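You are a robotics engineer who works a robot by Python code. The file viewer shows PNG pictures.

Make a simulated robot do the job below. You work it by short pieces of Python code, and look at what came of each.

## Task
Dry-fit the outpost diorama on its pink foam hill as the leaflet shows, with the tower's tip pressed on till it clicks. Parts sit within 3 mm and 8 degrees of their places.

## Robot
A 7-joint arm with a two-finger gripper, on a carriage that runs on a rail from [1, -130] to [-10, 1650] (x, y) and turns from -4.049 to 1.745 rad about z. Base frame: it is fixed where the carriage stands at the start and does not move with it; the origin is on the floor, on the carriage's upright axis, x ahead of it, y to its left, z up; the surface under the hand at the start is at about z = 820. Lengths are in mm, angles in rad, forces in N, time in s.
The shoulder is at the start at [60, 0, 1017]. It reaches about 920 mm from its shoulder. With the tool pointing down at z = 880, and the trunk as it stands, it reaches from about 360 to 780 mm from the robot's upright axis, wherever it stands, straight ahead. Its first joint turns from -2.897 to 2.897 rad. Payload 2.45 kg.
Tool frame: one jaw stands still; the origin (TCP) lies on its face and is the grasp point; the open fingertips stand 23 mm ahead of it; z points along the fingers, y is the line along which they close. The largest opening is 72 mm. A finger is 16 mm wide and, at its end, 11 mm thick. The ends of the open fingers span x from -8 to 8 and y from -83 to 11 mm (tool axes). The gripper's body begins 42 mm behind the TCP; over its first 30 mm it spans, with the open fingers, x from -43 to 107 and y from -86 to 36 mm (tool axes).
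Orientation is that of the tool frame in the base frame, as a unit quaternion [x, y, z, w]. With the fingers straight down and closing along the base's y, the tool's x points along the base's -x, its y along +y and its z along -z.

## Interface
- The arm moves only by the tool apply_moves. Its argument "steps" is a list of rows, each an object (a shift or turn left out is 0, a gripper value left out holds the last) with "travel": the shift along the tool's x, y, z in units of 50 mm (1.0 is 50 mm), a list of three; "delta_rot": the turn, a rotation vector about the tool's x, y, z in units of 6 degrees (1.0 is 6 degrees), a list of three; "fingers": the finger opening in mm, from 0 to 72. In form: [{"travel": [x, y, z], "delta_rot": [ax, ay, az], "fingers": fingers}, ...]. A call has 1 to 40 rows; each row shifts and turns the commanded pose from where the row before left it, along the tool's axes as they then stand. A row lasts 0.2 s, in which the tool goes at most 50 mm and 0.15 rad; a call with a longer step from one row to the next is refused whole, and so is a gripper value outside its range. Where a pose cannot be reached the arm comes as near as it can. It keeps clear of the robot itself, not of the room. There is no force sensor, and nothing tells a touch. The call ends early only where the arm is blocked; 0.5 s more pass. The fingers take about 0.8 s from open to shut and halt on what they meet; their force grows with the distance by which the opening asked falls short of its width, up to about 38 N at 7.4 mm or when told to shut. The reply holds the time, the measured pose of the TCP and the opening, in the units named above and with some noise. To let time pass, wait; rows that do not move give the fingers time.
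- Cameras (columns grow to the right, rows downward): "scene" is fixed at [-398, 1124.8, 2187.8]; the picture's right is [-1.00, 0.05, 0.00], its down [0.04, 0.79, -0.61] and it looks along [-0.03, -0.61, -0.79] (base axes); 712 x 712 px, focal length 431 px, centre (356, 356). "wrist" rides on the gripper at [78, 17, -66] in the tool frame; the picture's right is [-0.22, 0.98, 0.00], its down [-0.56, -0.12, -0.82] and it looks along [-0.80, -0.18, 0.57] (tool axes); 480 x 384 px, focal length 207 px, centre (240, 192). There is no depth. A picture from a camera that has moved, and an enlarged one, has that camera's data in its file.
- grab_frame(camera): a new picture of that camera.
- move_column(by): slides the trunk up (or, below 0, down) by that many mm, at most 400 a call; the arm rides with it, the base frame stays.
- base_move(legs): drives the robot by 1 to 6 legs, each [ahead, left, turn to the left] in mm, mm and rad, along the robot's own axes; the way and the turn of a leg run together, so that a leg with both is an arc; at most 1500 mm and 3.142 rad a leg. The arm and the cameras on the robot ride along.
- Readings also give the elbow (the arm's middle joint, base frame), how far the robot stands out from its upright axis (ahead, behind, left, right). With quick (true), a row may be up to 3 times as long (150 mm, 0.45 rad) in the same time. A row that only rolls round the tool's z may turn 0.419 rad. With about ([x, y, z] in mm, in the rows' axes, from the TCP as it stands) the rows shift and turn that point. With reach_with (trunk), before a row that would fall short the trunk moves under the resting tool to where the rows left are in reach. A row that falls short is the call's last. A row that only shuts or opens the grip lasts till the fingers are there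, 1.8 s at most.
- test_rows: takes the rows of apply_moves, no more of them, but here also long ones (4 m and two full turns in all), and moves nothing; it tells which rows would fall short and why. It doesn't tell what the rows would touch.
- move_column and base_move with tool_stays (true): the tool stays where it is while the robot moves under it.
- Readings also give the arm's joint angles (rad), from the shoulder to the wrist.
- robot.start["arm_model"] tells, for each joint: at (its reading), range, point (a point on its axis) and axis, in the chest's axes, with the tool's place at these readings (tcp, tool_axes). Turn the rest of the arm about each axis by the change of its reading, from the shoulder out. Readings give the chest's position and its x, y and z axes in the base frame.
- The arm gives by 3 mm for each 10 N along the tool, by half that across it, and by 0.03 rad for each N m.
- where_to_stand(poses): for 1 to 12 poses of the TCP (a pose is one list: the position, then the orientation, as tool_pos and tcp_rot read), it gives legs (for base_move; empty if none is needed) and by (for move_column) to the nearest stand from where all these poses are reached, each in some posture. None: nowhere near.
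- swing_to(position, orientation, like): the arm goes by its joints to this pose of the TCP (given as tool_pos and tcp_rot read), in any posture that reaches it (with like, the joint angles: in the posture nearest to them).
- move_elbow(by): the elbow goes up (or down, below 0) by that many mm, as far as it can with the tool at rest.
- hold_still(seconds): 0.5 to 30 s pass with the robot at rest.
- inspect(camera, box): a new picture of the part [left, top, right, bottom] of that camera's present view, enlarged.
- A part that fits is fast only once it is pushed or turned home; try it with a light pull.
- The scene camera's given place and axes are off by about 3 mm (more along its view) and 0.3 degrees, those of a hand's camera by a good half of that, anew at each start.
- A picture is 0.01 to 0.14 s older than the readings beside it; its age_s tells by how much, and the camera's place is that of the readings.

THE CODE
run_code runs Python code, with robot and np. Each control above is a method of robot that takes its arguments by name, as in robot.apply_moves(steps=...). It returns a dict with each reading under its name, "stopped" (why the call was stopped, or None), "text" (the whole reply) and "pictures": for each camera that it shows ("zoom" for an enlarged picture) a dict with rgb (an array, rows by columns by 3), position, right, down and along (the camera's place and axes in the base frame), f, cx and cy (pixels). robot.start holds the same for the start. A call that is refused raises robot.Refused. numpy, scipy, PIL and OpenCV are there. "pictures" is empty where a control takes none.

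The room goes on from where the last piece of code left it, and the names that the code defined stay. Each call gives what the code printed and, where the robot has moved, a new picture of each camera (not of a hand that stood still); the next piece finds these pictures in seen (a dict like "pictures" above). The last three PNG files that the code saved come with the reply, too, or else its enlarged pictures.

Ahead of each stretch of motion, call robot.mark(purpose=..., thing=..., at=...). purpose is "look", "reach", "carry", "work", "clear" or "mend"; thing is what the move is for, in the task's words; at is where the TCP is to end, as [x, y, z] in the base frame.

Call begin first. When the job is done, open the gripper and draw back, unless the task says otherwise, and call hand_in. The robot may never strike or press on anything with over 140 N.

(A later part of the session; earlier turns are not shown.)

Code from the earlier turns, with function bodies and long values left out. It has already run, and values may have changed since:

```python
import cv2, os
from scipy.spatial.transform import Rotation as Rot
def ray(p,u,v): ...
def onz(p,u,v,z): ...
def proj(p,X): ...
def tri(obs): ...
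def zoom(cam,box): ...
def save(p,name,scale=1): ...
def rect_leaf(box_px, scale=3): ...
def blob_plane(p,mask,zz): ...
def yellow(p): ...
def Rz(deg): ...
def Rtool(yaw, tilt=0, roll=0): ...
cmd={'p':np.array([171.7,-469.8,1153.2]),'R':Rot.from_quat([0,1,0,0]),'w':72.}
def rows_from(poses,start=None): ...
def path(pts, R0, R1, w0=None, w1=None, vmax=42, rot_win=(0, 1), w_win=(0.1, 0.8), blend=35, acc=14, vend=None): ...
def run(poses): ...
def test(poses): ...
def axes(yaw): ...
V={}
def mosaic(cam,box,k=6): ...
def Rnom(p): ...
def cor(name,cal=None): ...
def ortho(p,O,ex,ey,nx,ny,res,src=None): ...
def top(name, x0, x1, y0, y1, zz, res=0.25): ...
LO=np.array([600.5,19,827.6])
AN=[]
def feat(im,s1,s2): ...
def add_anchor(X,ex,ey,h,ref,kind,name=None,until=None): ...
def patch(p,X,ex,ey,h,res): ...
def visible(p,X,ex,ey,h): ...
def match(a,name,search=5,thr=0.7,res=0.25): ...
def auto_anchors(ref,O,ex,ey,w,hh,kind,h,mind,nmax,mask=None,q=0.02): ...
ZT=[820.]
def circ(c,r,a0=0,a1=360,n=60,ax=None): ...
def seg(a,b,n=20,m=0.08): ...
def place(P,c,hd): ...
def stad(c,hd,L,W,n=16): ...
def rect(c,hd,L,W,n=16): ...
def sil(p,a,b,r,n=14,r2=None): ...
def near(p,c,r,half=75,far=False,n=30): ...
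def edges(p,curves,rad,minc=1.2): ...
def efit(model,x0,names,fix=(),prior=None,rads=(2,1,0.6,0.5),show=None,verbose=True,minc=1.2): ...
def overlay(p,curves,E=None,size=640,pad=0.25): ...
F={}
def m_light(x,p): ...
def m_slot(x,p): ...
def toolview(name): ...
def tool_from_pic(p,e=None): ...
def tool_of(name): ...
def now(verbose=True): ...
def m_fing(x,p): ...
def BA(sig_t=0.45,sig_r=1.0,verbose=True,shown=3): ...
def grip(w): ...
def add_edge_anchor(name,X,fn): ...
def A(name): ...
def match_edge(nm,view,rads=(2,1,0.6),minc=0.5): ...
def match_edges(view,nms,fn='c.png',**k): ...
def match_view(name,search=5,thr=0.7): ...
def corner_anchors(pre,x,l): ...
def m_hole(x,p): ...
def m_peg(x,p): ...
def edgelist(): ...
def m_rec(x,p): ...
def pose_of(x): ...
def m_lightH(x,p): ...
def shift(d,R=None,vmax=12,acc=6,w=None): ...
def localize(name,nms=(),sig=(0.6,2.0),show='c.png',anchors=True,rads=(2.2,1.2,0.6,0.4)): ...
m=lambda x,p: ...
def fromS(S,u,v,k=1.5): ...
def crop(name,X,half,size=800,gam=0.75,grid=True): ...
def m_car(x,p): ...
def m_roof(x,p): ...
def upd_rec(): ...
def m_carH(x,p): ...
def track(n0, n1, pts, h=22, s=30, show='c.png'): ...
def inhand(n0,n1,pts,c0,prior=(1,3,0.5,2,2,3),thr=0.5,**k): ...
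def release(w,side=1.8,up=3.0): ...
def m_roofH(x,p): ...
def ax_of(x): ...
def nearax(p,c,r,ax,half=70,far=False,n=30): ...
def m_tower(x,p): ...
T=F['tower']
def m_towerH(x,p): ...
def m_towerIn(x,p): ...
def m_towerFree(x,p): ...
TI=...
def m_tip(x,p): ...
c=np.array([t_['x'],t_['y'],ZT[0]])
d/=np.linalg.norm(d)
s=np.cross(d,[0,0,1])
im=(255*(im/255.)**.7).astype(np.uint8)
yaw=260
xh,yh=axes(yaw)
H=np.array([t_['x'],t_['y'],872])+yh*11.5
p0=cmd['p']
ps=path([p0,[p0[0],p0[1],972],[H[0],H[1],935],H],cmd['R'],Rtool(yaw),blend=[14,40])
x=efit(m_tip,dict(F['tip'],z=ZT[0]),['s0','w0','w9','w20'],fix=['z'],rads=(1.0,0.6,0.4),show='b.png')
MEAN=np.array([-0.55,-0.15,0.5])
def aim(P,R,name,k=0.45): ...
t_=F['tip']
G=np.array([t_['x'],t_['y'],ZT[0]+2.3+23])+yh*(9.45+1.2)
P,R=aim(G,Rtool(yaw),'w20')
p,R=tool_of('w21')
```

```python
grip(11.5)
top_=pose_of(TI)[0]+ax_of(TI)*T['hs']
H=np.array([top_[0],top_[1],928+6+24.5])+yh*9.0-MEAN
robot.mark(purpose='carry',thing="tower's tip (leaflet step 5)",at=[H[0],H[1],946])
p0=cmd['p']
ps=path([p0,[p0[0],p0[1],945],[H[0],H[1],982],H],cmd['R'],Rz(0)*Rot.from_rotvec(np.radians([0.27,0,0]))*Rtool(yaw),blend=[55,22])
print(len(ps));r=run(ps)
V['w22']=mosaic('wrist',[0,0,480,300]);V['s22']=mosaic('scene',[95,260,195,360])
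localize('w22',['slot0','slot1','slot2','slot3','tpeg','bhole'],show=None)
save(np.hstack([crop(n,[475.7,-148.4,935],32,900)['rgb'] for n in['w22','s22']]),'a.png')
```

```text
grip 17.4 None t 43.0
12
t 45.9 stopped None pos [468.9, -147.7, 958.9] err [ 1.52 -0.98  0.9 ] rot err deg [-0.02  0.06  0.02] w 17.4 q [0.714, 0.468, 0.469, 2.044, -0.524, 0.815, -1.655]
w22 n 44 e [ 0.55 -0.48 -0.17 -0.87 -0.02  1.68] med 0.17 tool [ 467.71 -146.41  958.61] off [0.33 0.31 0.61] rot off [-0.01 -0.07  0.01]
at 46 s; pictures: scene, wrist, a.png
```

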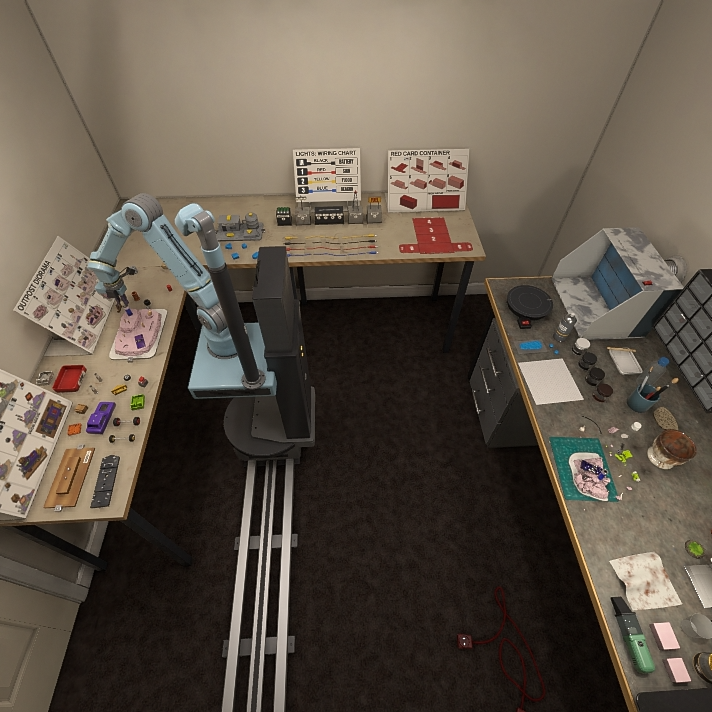

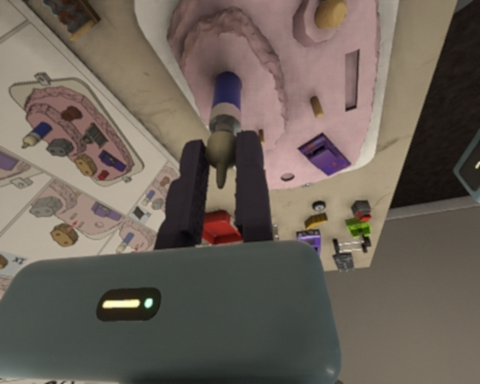

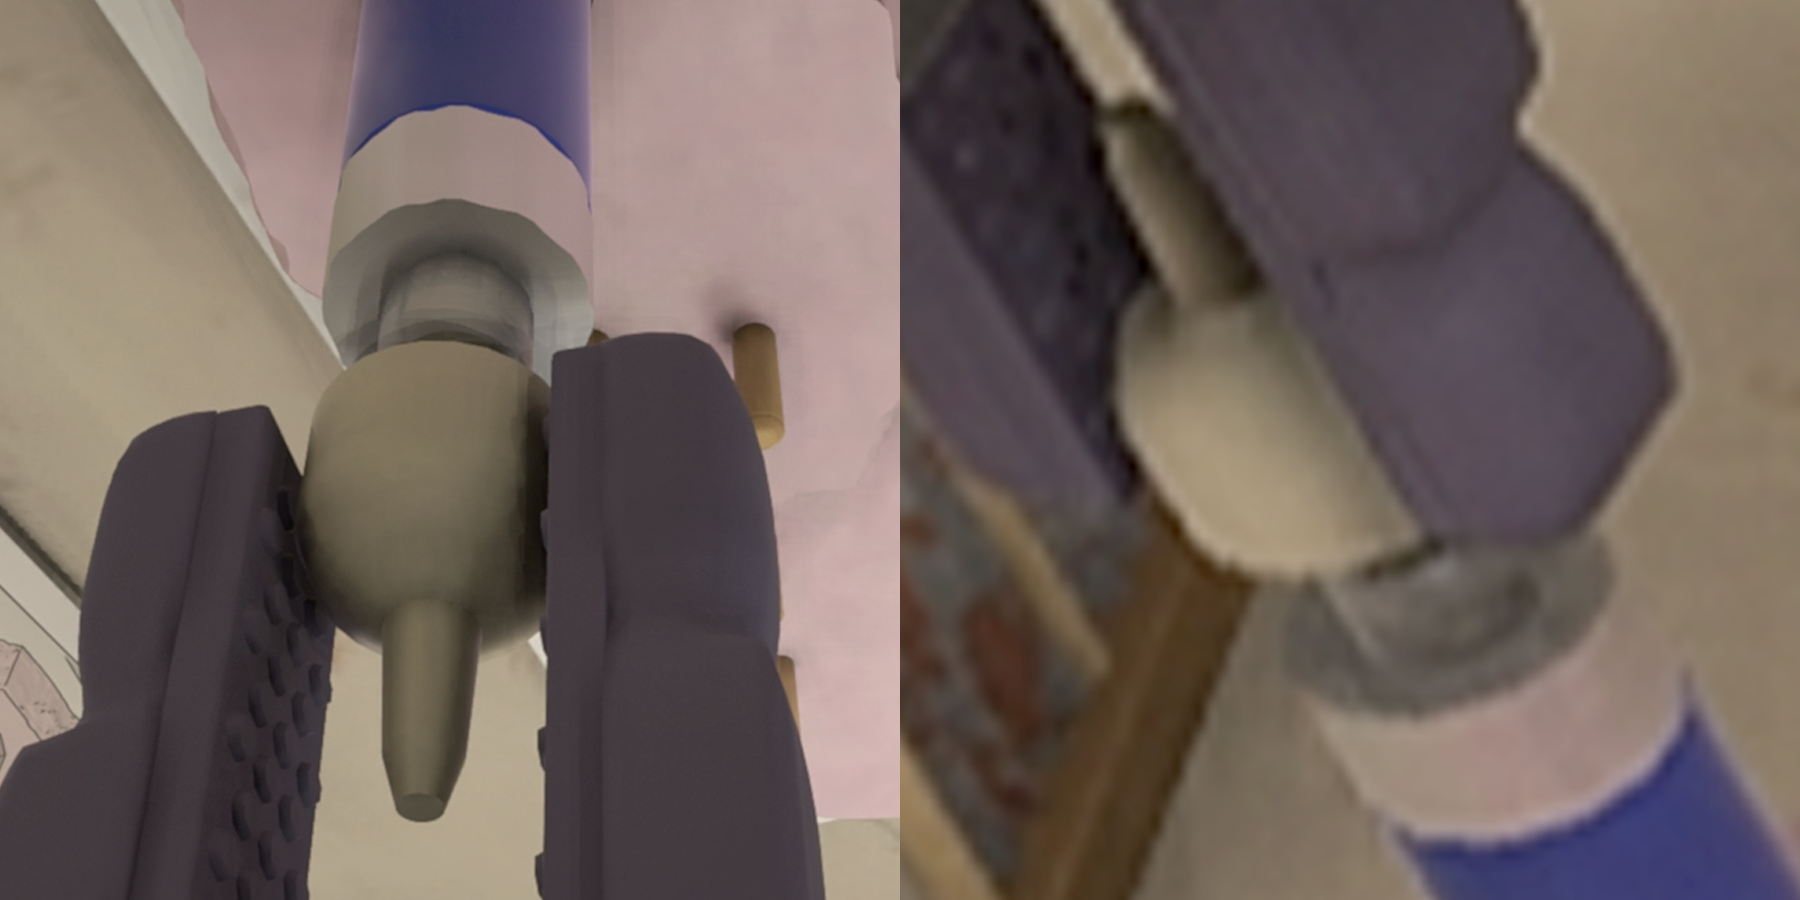

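```python
def m_tipH(x,p):
    x=dict(F['tip'],**x);c=np.array([x['x'],x['y'],x['z']]);up=ax_of(x)
    if p['cam']=='wrist':
        return [sil(p,c+up*1,c+up*8,x['r'],10)[0],nearax(p,c,x['r'],up,55),nearax(p,c+up*x['ht'],x['rt'],up,170,n=20)]+sil(p,c+up*19,c+up*26,3.1,12,2.65)
    return [nearax(p,c,x['r'],up,70)[:22],nearax(p,c+up*x['hb'],x['rb'],up,60,n=12),sil(p,c+up*1,c+up*8,x['r'],10)[1]]
def m_towerTop(x,p):
    x=dict(T,**x);c=np.array([x['x'],x['y'],x['z']]);up=ax_of(x)
    return sil(p,c+up*26,c+up*56,x['r'],20)+[nearax(p,c+up*x['h2'],x['rs'],up,60),nearax(p,c+up*x['hs'],x['rs'],up,60)]
p,R=tool_of('w22');c=p+R.apply([-0.1,-8.7,24.5]);print(c)
x=efit(m_tipH,dict(x=c[0],y=c[1],z=c[2],rx=0,ry=0),['w22','s22'],prior={'rx':1.5,'ry':1.5},rads=(0.8,0.5,0.35),show='a.png',minc=0.6)
tip_t=R.inv().apply(pose_of(x)[0]-p);print(tip_t)
y=efit(m_towerTop,dict(TI),['w22','s22'],prior={'rx':.3,'ry':.3},rads=(0.8,0.5,0.35),show='b.png')
print(pose_of(y)[0]+ax_of(y)*T['hs'])
```

```text
[ 476.33 -147.71  934.11]
x=476.48(0.09) y=-147.72(0.08) z=934.09(0.09) rx=0.48(0.34) ry=-0.07(0.28) | n 130 med 0.46
[-0.11 -8.85 24.52]
x=475.63(0.16) y=-149.24(0.26) z=850.53(0.10) rx=-0.55(0.22) ry=-0.09(0.17) | n 205 med 0.65
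[ 475.52 -148.56  921.19]
at 46 s; pictures: a.png, b.png
```

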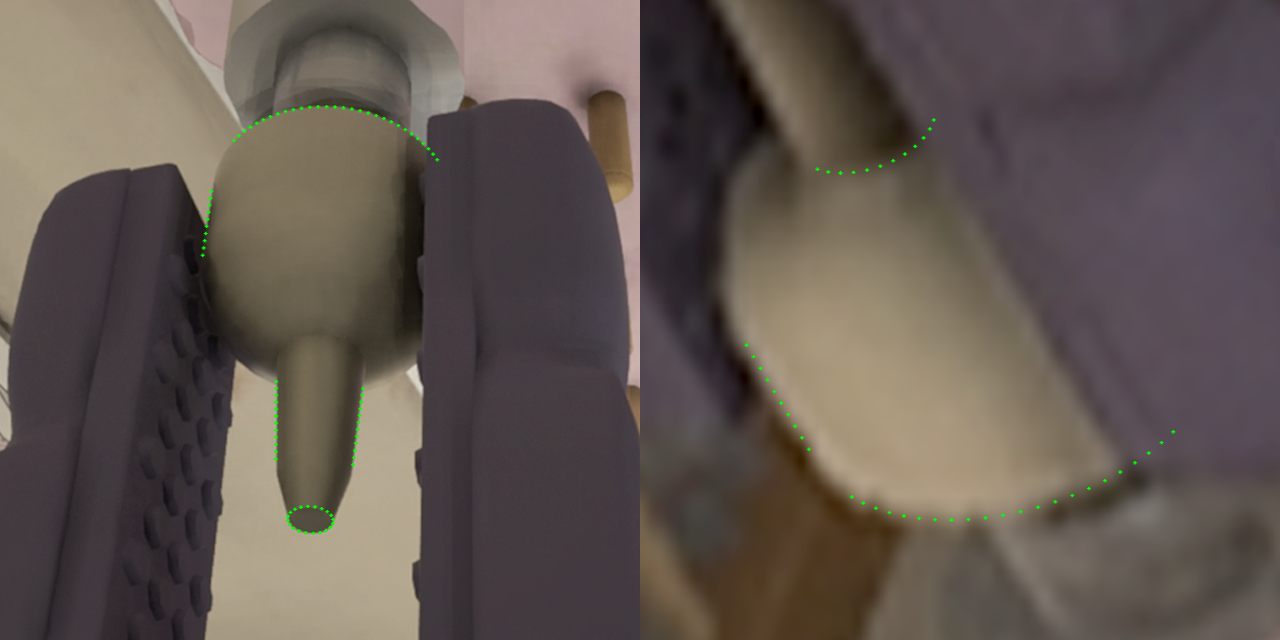

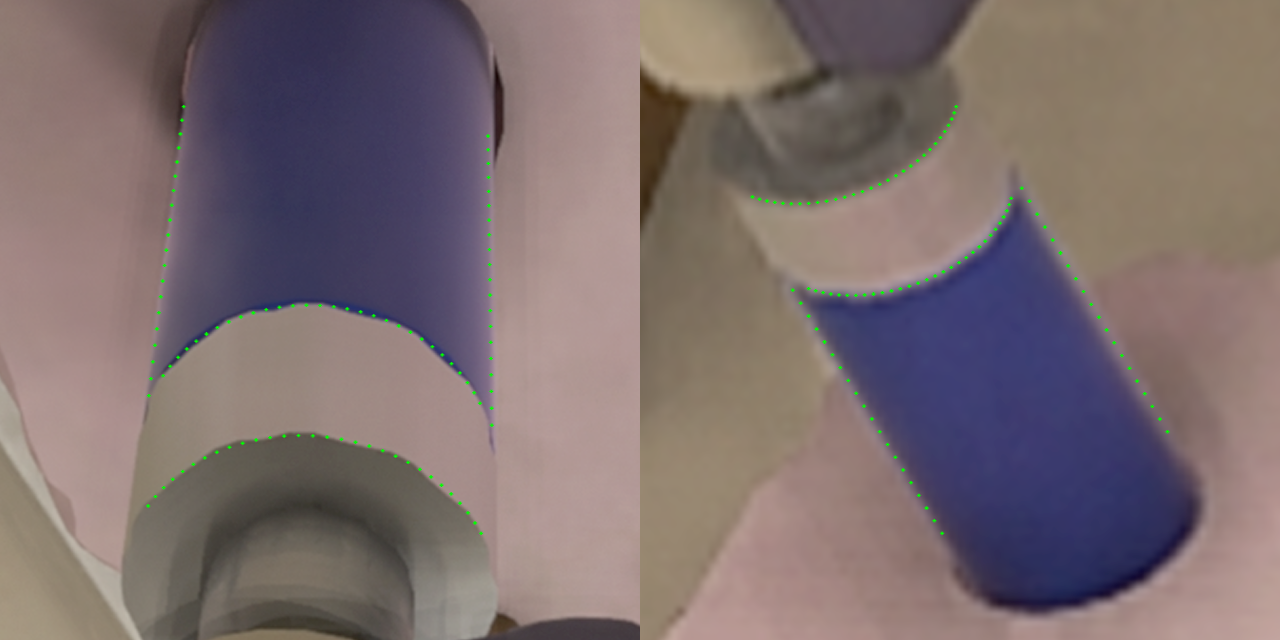

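```python
p0=cmd['p'];d=np.array([-0.55,-0.6,0]);r=run([(p0+d+[0,0,-2],cmd['R']),(p0+d+[0,0,-5.5],cmd['R']),(p0+d+[0,0,-7.6],cmd['R'])])
def look_tip(n):
    V['w'+n]=mosaic('wrist',[60,0,420,240]);V['s'+n]=mosaic('scene',[95,260,195,360])
    localize('w'+n,['slot0','slot1','slot2','slot3','tpeg','bhole'],show=None)
    p,R=tool_of('w'+n);c=p+R.apply(tip_t);print('tip by hand',c)
    x=efit(m_tipH,dict(x=c[0],y=c[1],z=c[2],rx=0,ry=0),['w'+n,'s'+n],prior={'rx':1.5,'ry':1.5},rads=(0.8,0.5,0.35),minc=0.6)
    print('in tool',R.inv().apply(pose_of(x)[0]-p))
    save(np.hstack([crop(k+n,[475.7,-148.4,920],32,900)['rgb'] for k in'ws']),'a.png');return x
def m_towerMid(x,p):
    x=dict(T,**x);c=np.array([x['x'],x['y'],x['z']]);up=ax_of(x)
    return sil(p,c+up*26,c+up*56,x['r'],20)+[nearax(p,c+up*x['h2'],x['rs'],up,60)]
look_tip('23')
y=efit(m_towerMid,dict(TI),['w23','s23'],prior={'rx':1,'ry':1},rads=(0.8,0.5,0.35));print(pose_of(y)[0]+ax_of(y)*T['hs'])
```

```text
t 46.7 stopped None pos [467.7, -148.0, 950.8] err [ 0.87 -0.68  0.4 ] rot err deg [-0.02  0.06  0.02] w 17.4 q [0.71, 0.478, 0.461, 2.054, -0.529, 0.791, -1.642]
w23 n 34 e [-0.31  0.33 -0.12 -0.8   0.04  0.08] med 0.16 tool [ 466.42 -147.6   950.95] off [-0.41 -0.28  0.55] rot off [-0.   -0.04  0.01]
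tip by hand [ 475.18 -148.91  926.43]
x=475.16(0.09) y=-148.95(0.08) z=926.44(0.09) rx=0.42(0.33) ry=-0.04(0.28) | n 129 med 0.41
in tool [-0.07 -8.85 24.51]
x=475.61(0.18) y=-149.40(0.29) z=850.42(0.11) rx=-0.76(0.28) ry=-0.09(0.21) | n 145 med 0.41
[ 475.5  -148.46  921.08]
at 47 s; pictures: scene, wrist, a.png
```

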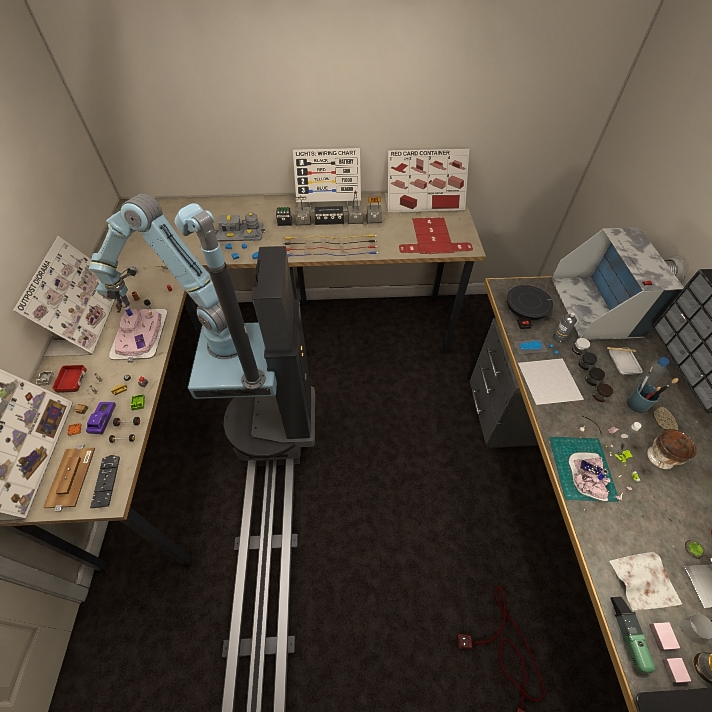

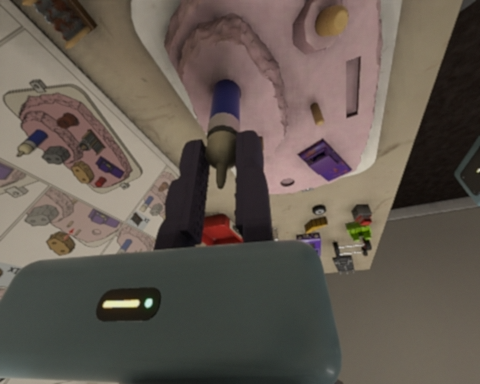

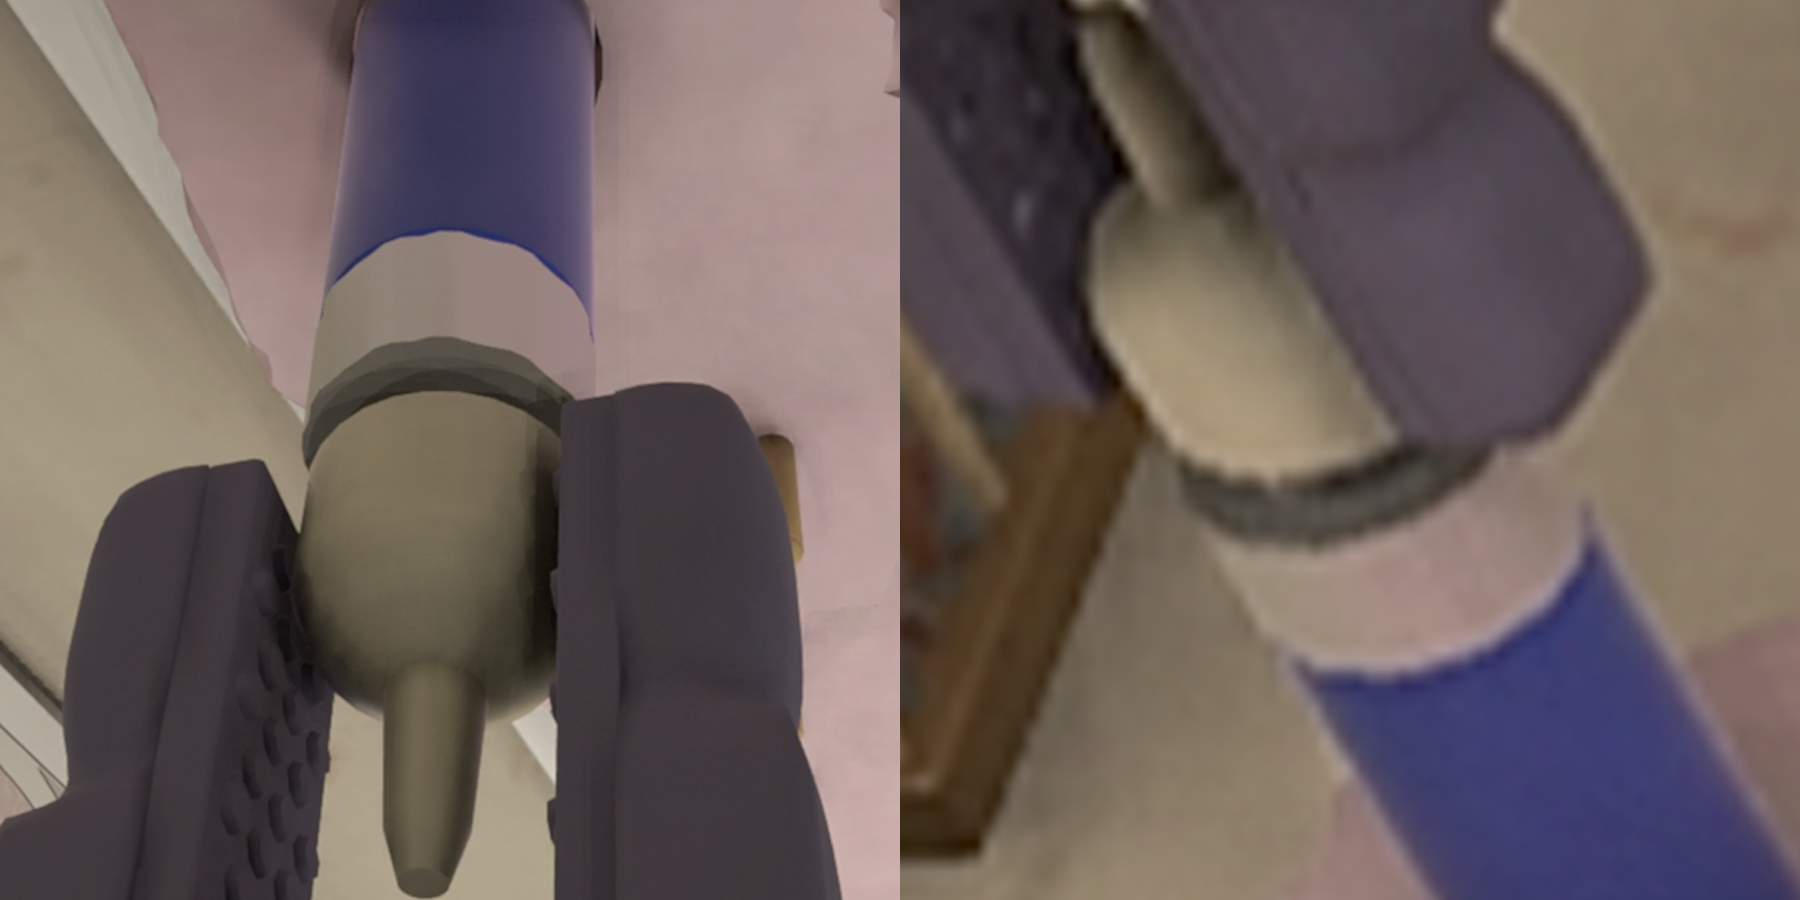

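```python
robot.mark(purpose='work',thing="tower's tip, pressed on till it clicks",at=[466.8,-147.2,945.5])
press0=cmd['p'].copy()
shift([0.3,0.4,-11.4],vmax=2.5,acc=2)
x=look_tip('24')
y=efit(m_towerMid,dict(TI),['w24','s24'],prior={'rx':1,'ry':1},rads=(0.8,0.5,0.35));print(pose_of(y)[0]+ax_of(y)*T['hs'])
```

```text
t 48.1 stopped None pos [467.5, -147.4, 944.9] err [ 0.37 -0.48  5.9 ] rot err deg [-0.05 -0.26 -0.14] w 17.4 q [0.703, 0.489, 0.454, 2.059, -0.532, 0.766, -1.625]
w24 n 33 e [-1.25 -0.37  1.15  0.52  1.01 -0.2 ] med 0.17 tool [ 466.56 -147.54  945.43] off [-0.58 -0.62  6.43] rot off [-0.11 -0.33 -0.03]
tip by hand [ 475.43 -148.91  920.96]
x=475.17(0.13) y=-149.48(0.12) z=920.90(0.13) rx=-0.85(0.35) ry=0.21(0.33) | n 131 med 0.64
in tool [ 0.49 -8.69 24.57]
x=475.46(0.20) y=-149.46(0.30) z=850.19(0.11) rx=-0.49(0.28) ry=-0.12(0.22) | n 145 med 0.45
[ 475.31 -148.85  920.85]
at 48 s; pictures: scene, wrist, a.png
```

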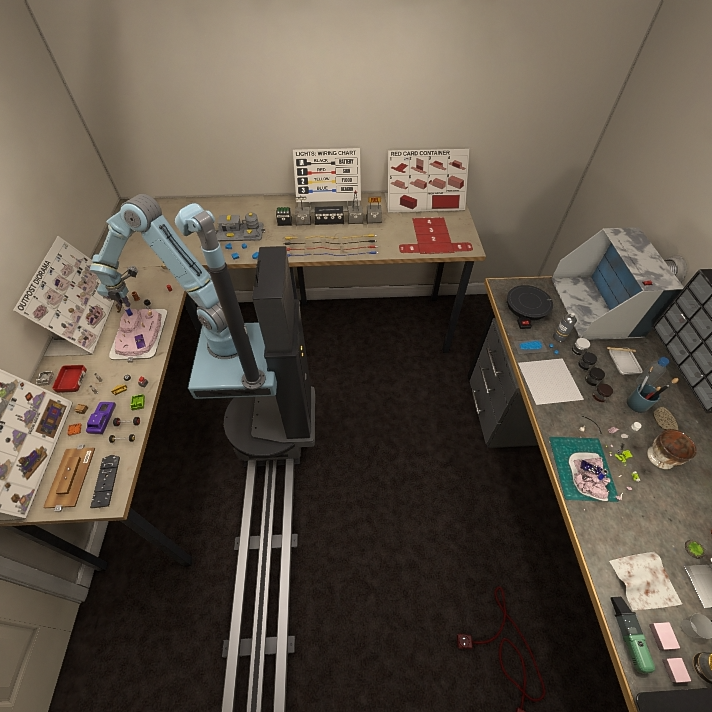

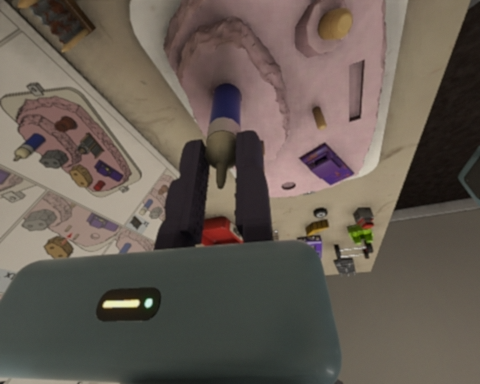

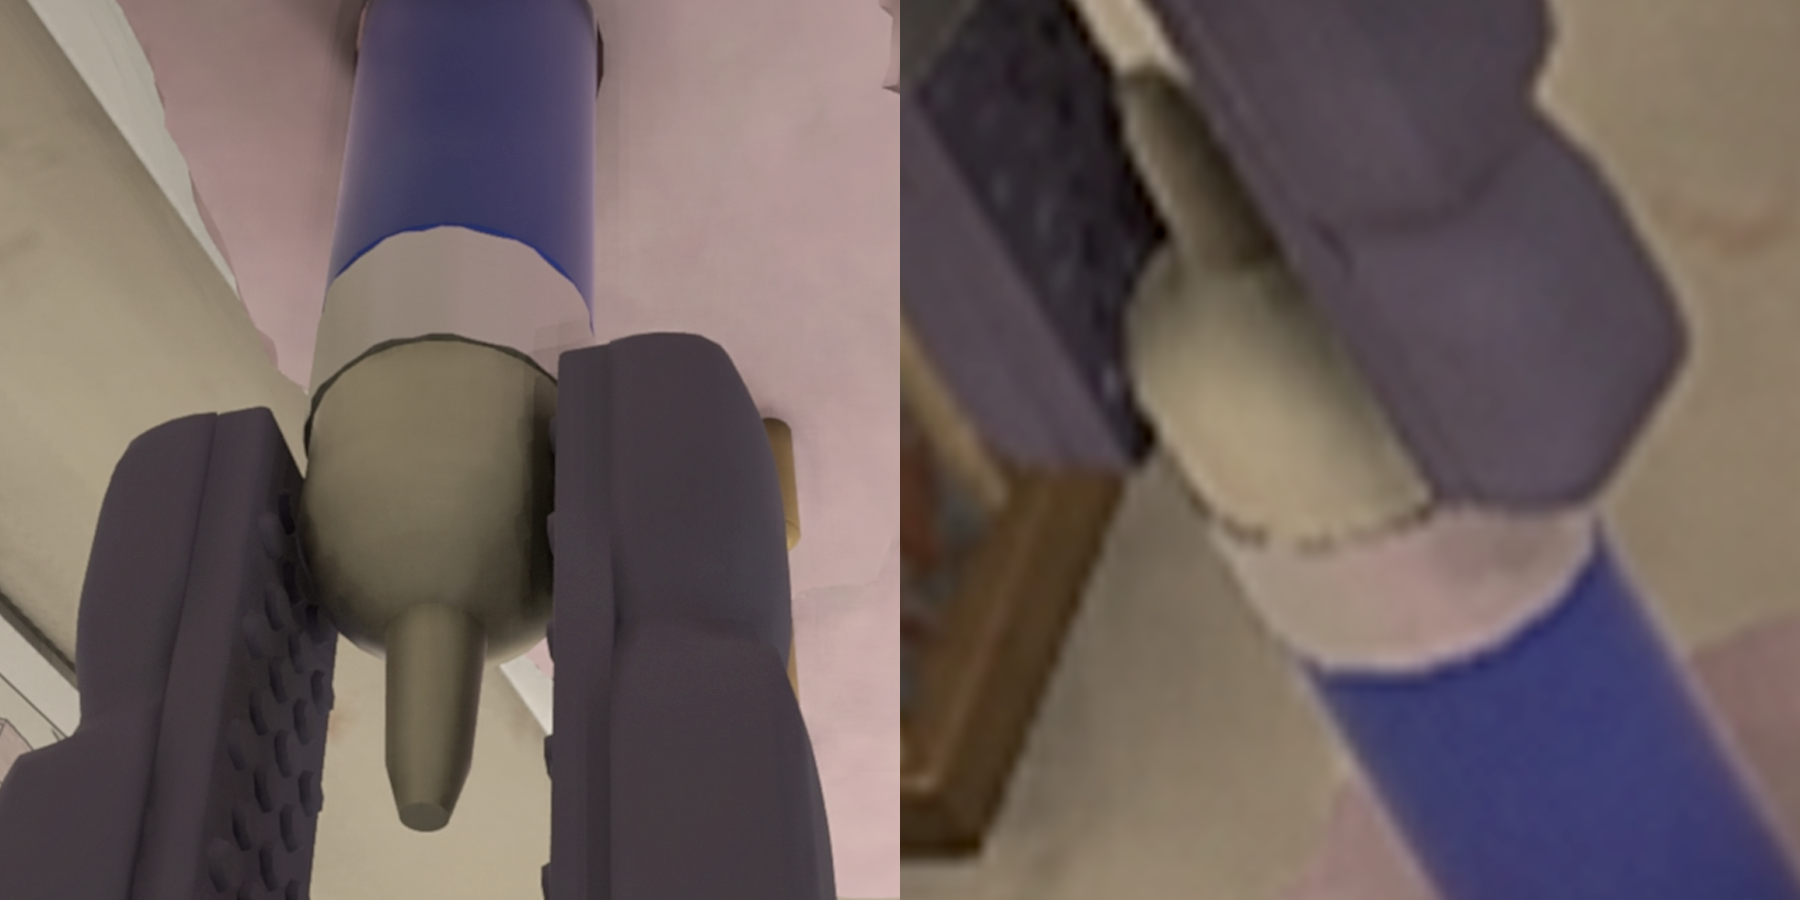

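```python
robot.mark(purpose='work',thing="tower's tip, light pull to check the click",at=[466.8,-147.2,949])
shift([0,0,9.4],vmax=3.5,acc=3)
x=look_tip('25')
for z0 in(850.3,853.7):
    y=efit(m_towerMid,dict(TI,z=z0),['w25','s25'],prior={'rx':1,'ry':1},rads=(0.8,0.5,0.35));print(pose_of(y)[0]+ax_of(y)*T['hs'])
```

```text
t 49.2 stopped None pos [468.1, -147.5, 949.4] err [ 0.97 -0.58  1.  ] rot err deg [ 0.05 -0.03  0.02] w 17.4 q [0.707, 0.482, 0.459, 2.056, -0.529, 0.784, -1.637]
w25 n 35 e [-0.33 -0.26 -0.23  0.91 -1.52 -0.24] med 0.22 tool [ 466.59 -147.18  948.94] off [-0.55 -0.26  0.54] rot off [-0.   -0.05  0.02]
tip by hand [ 475.35 -148.49  924.42]
x=475.16(0.12) y=-148.97(0.12) z=924.20(0.14) rx=-0.99(0.36) ry=0.58(0.31) | n 131 med 0.57
in tool [ 0.39 -8.75 24.74]
x=475.42(0.20) y=-148.63(0.30) z=850.67(0.16) rx=0.15(0.33) ry=-0.26(0.25) | n 123 med 0.47
[ 475.1  -148.82  921.33]
x=475.25(0.19) y=-149.06(0.30) z=853.54(0.11) rx=-0.56(0.28) ry=0.02(0.21) | n 145 med 0.50
[ 475.27 -148.37  924.2 ]
at 49 s; pictures: scene, wrist, a.png
```

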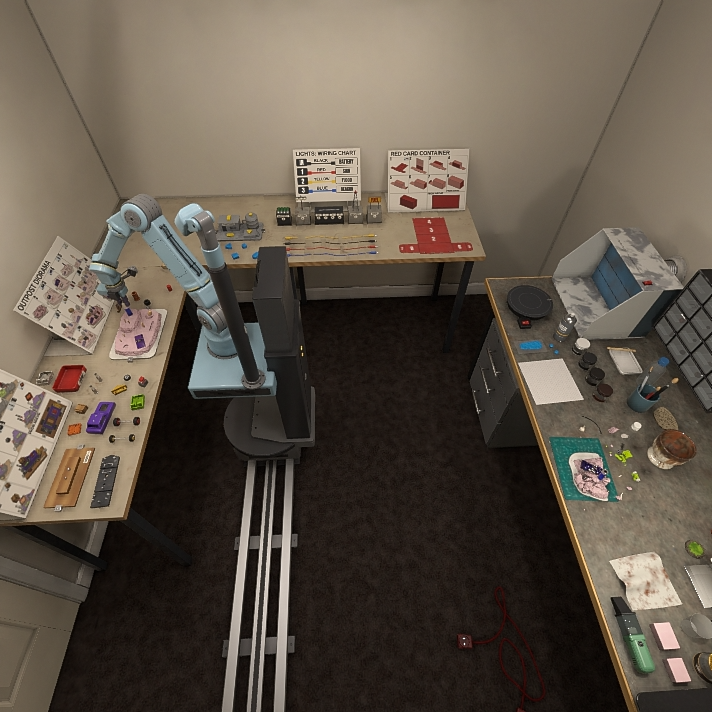

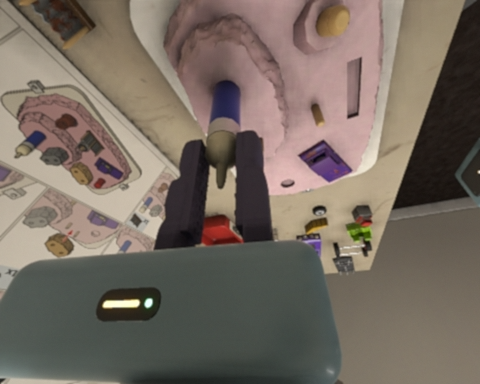

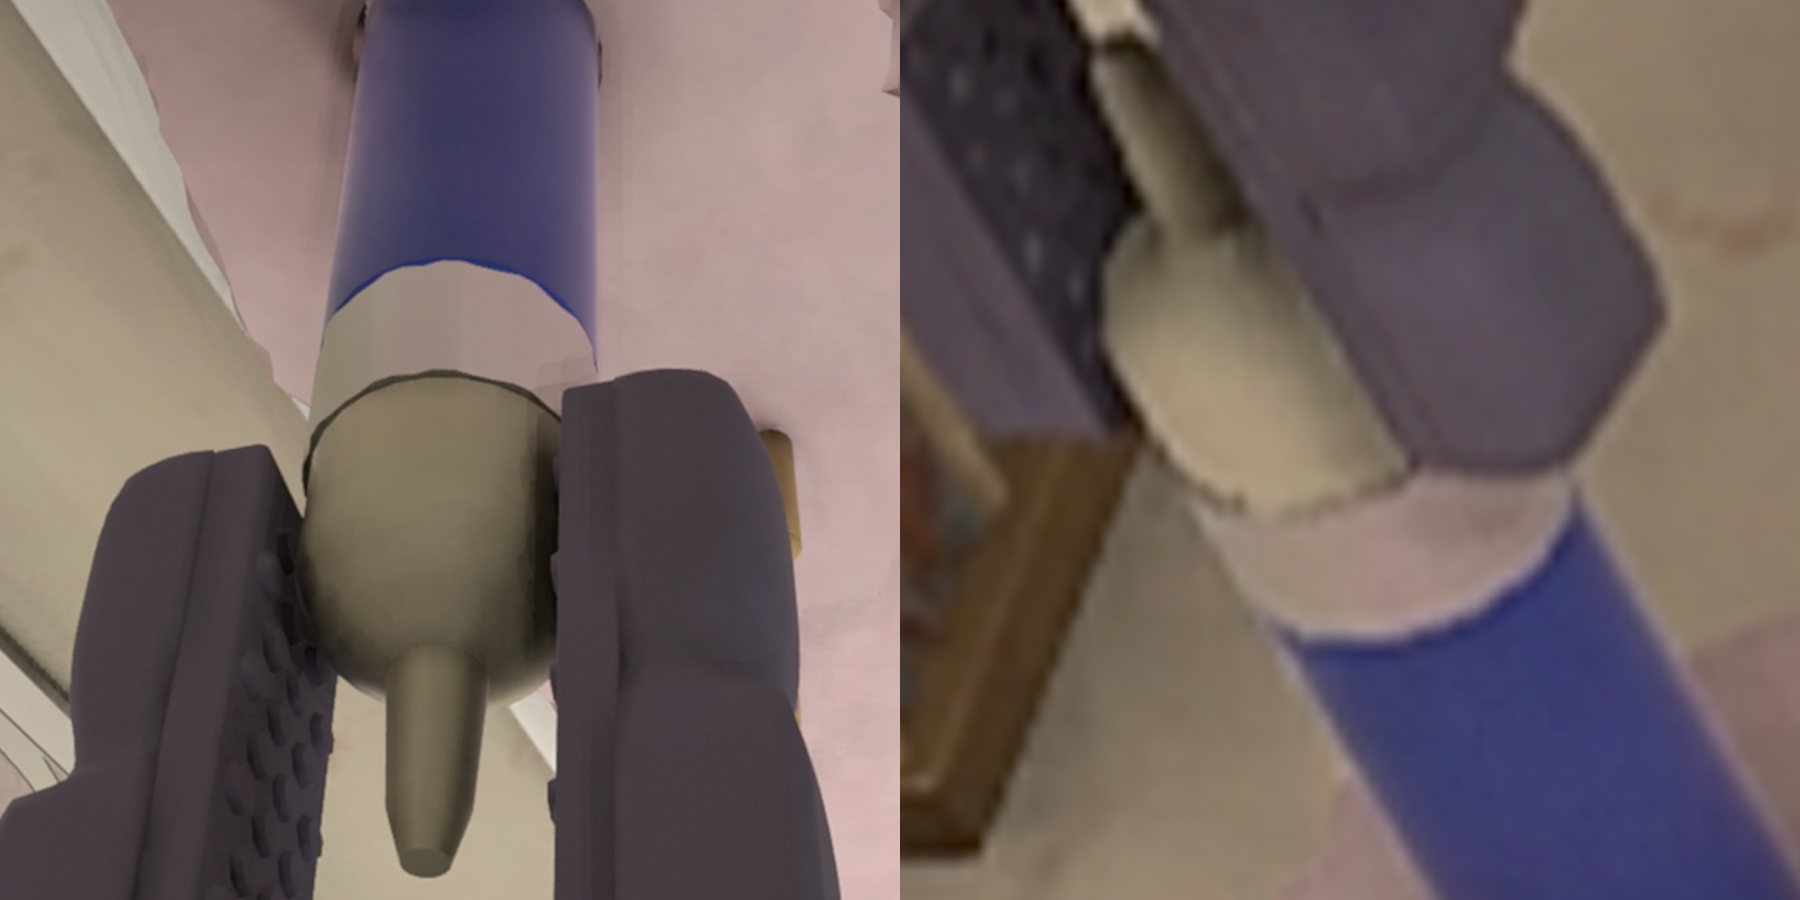

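```python
BA(sig_t=0.6,sig_r=1.5)
LP=np.array([a['X'] for a in AN if a['kind']=='leaf' and len(a['obs'])>2]);cL=LP.mean(0);nL=np.linalg.svd(LP-cL)[2][2]
Lex2=np.cross([0,0,1],nL);Lex2/=np.linalg.norm(Lex2);Lex2*=-np.sign(Lex2[1]);Ley2=np.cross(nL,Lex2);Ley2*=np.sign(Ley2[2]);LO2=LO-nL*((LO-cL)@nL);print(nL,LO2)
ims=[ortho(cor(n),LO2+Ley2*85+Lex2*270,Lex2,-Ley2,1200,800,0.1) for n in['w0','w13']]
save((255*(np.vstack(ims)/255.)**.75).astype(np.uint8),'a.png')
g=[top(n,535,600,-500,-435,847.8,0.13) for n in['s0','w0','w1','w8']];t2=[top(n,385,450,-535,-470,841,0.13) for n in['s0','w8','w9','w9']]
save((255*(np.vstack([np.hstack(g),np.hstack(t2)])/255.)**.75).astype(np.uint8),'b.png')
print(A('grey1')['X'],A('grey2')['X'],A('greyA')['X'],A('greyB')['X'])
```

```text
cost 791 n 2630 scene [-0.09 -1.89 -0.68 -0.21  2.21 -3.05] wrist [ 1.36  0.06 -0.58  0.07 -0.77 -0.33] zt 821.21
  w23 34 med px 0.11 p90 0.46 [-0.25  0.34 -0.11 -0.74  0.12  0.09]
  w24 33 med px 0.17 p90 0.54 [-1.18 -0.36  1.16  0.59  1.11 -0.2 ]
  w25 35 med px 0.19 p90 0.46 [-0.26 -0.25 -0.22  0.93 -1.41 -0.22]
[ 0.87 -0.   -0.5 ] [598.95  19.   828.49]
[ 573.48 -462.38  848.11] [ 559.29 -472.08  847.88] [ 482.81 -105.33  872.01] [465.83 -99.29 872.2 ]
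at 49 s; pictures: a.png, b.png
```

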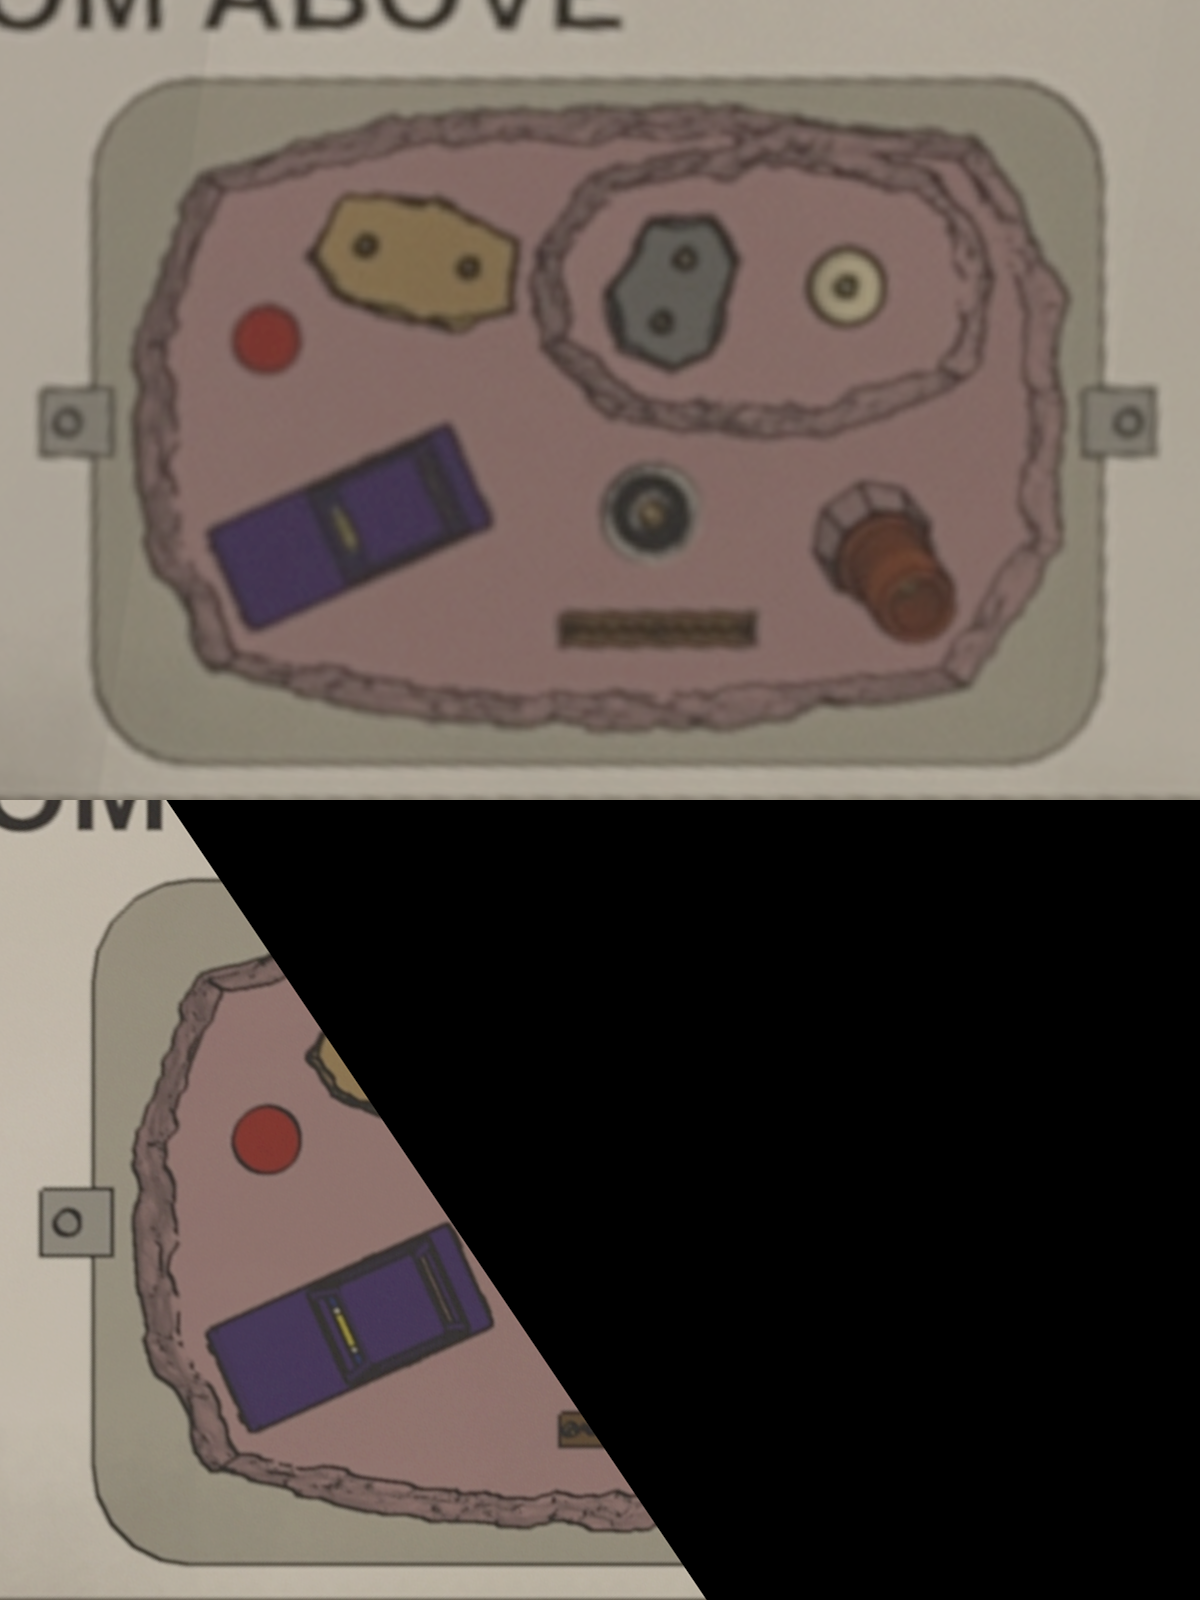

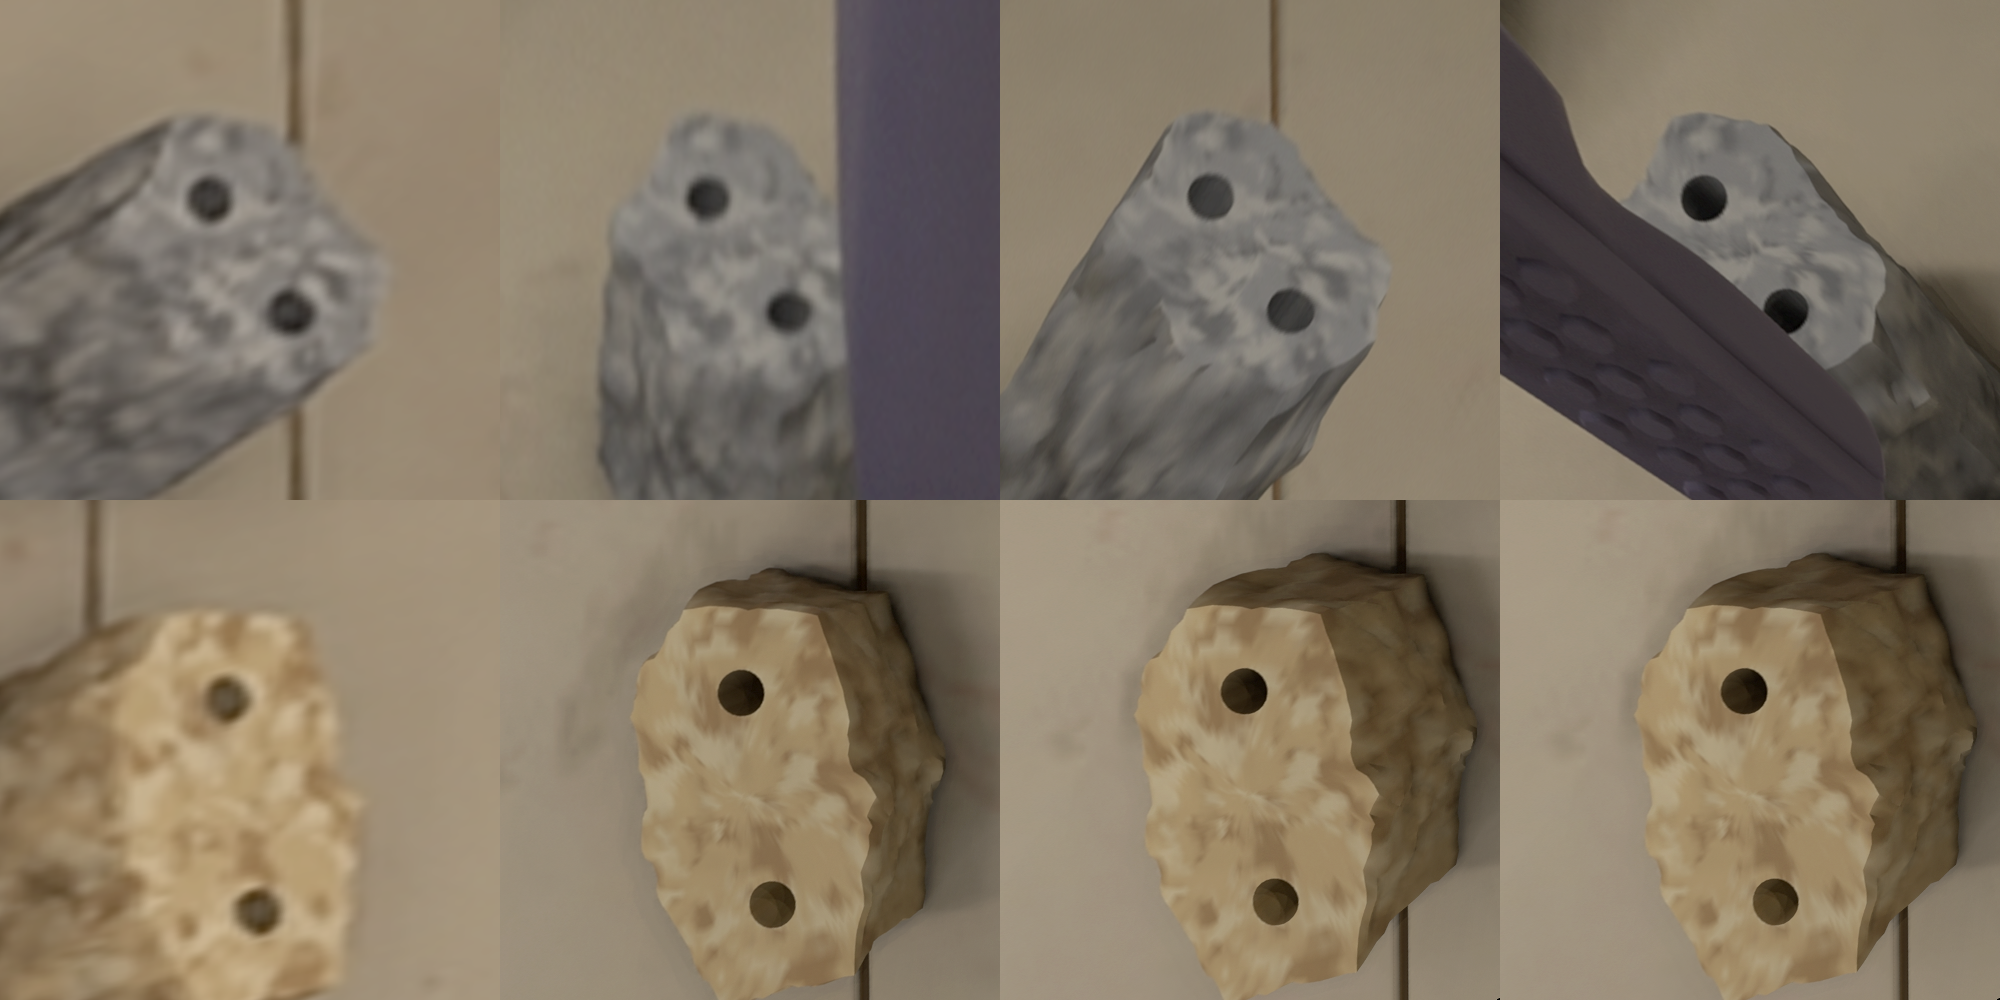

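```python
def m_two(x,p):
    c,R=pose_of(x);return [R.apply(circ([k*x['s']/2,0,x['h']],x['r'],0,350,36))+c for k in(1,-1)]
F['grey']=efit(m_two,dict(x=566.4,y=-467.2,z=ZT[0],hd=34.4,s=18,h=26.7,r=3),['s0','w0','w1'],fix=['z'],rads=(1,0.6,0.4))
F['tan']=efit(m_two,dict(x=411.2,y=-503.3,z=ZT[0],hd=8.6,s=28,h=19.8,r=3),['s0','w8','w9'],fix=['z'],rads=(1,0.6,0.4))
def canon(name,x,res=0.12,n=560):
    c,R=pose_of(x);ex=R.apply([0,-1,0]);ey=R.apply([-1,0,0]);return ortho(cor(name),c+[0,0,x['h']]-(ex+ey)*res*n/2,ex,ey,n,n,res)
def canonL(h1,h2,s,res=0.12,n=560):
    h1,h2=np.array(h1,float),np.array(h2,float);up=(h1-h2)/s;rt=np.array([-up[1],up[0]]);c=(h1+h2)/2
    A_=np.c_[rt*res,-up*res,c-(rt-up)*res*n/2];return cv2.warpAffine(ims[0],A_,(n,n),flags=cv2.INTER_CUBIC|cv2.WARP_INVERSE_MAP)
row1=[canon('w1',F['grey']),canonL((685,259),(661,322),18),canonL((661,322),(685,259),18)]
row2=[canon('w8',F['tan']),canonL((365,246),(468,268),28),canonL((468,268),(365,246),28)]
save((255*(np.vstack([np.hstack(row1),np.hstack(row2)])/255.)**.7).astype(np.uint8),'a.png')
```

```text
x=566.67(0.15) y=-467.28(0.12) hd=34.98(0.49) s=18.06(0.14) h=26.77(0.09) r=2.86(0.05) | n 222 med 0.61
x=410.82(0.04) y=-502.68(0.06) hd=8.43(0.11) s=28.04(0.05) h=18.77(0.08) r=3.01(0.02) | n 222 med 0.28
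at 49 s; pictures: a.png
```

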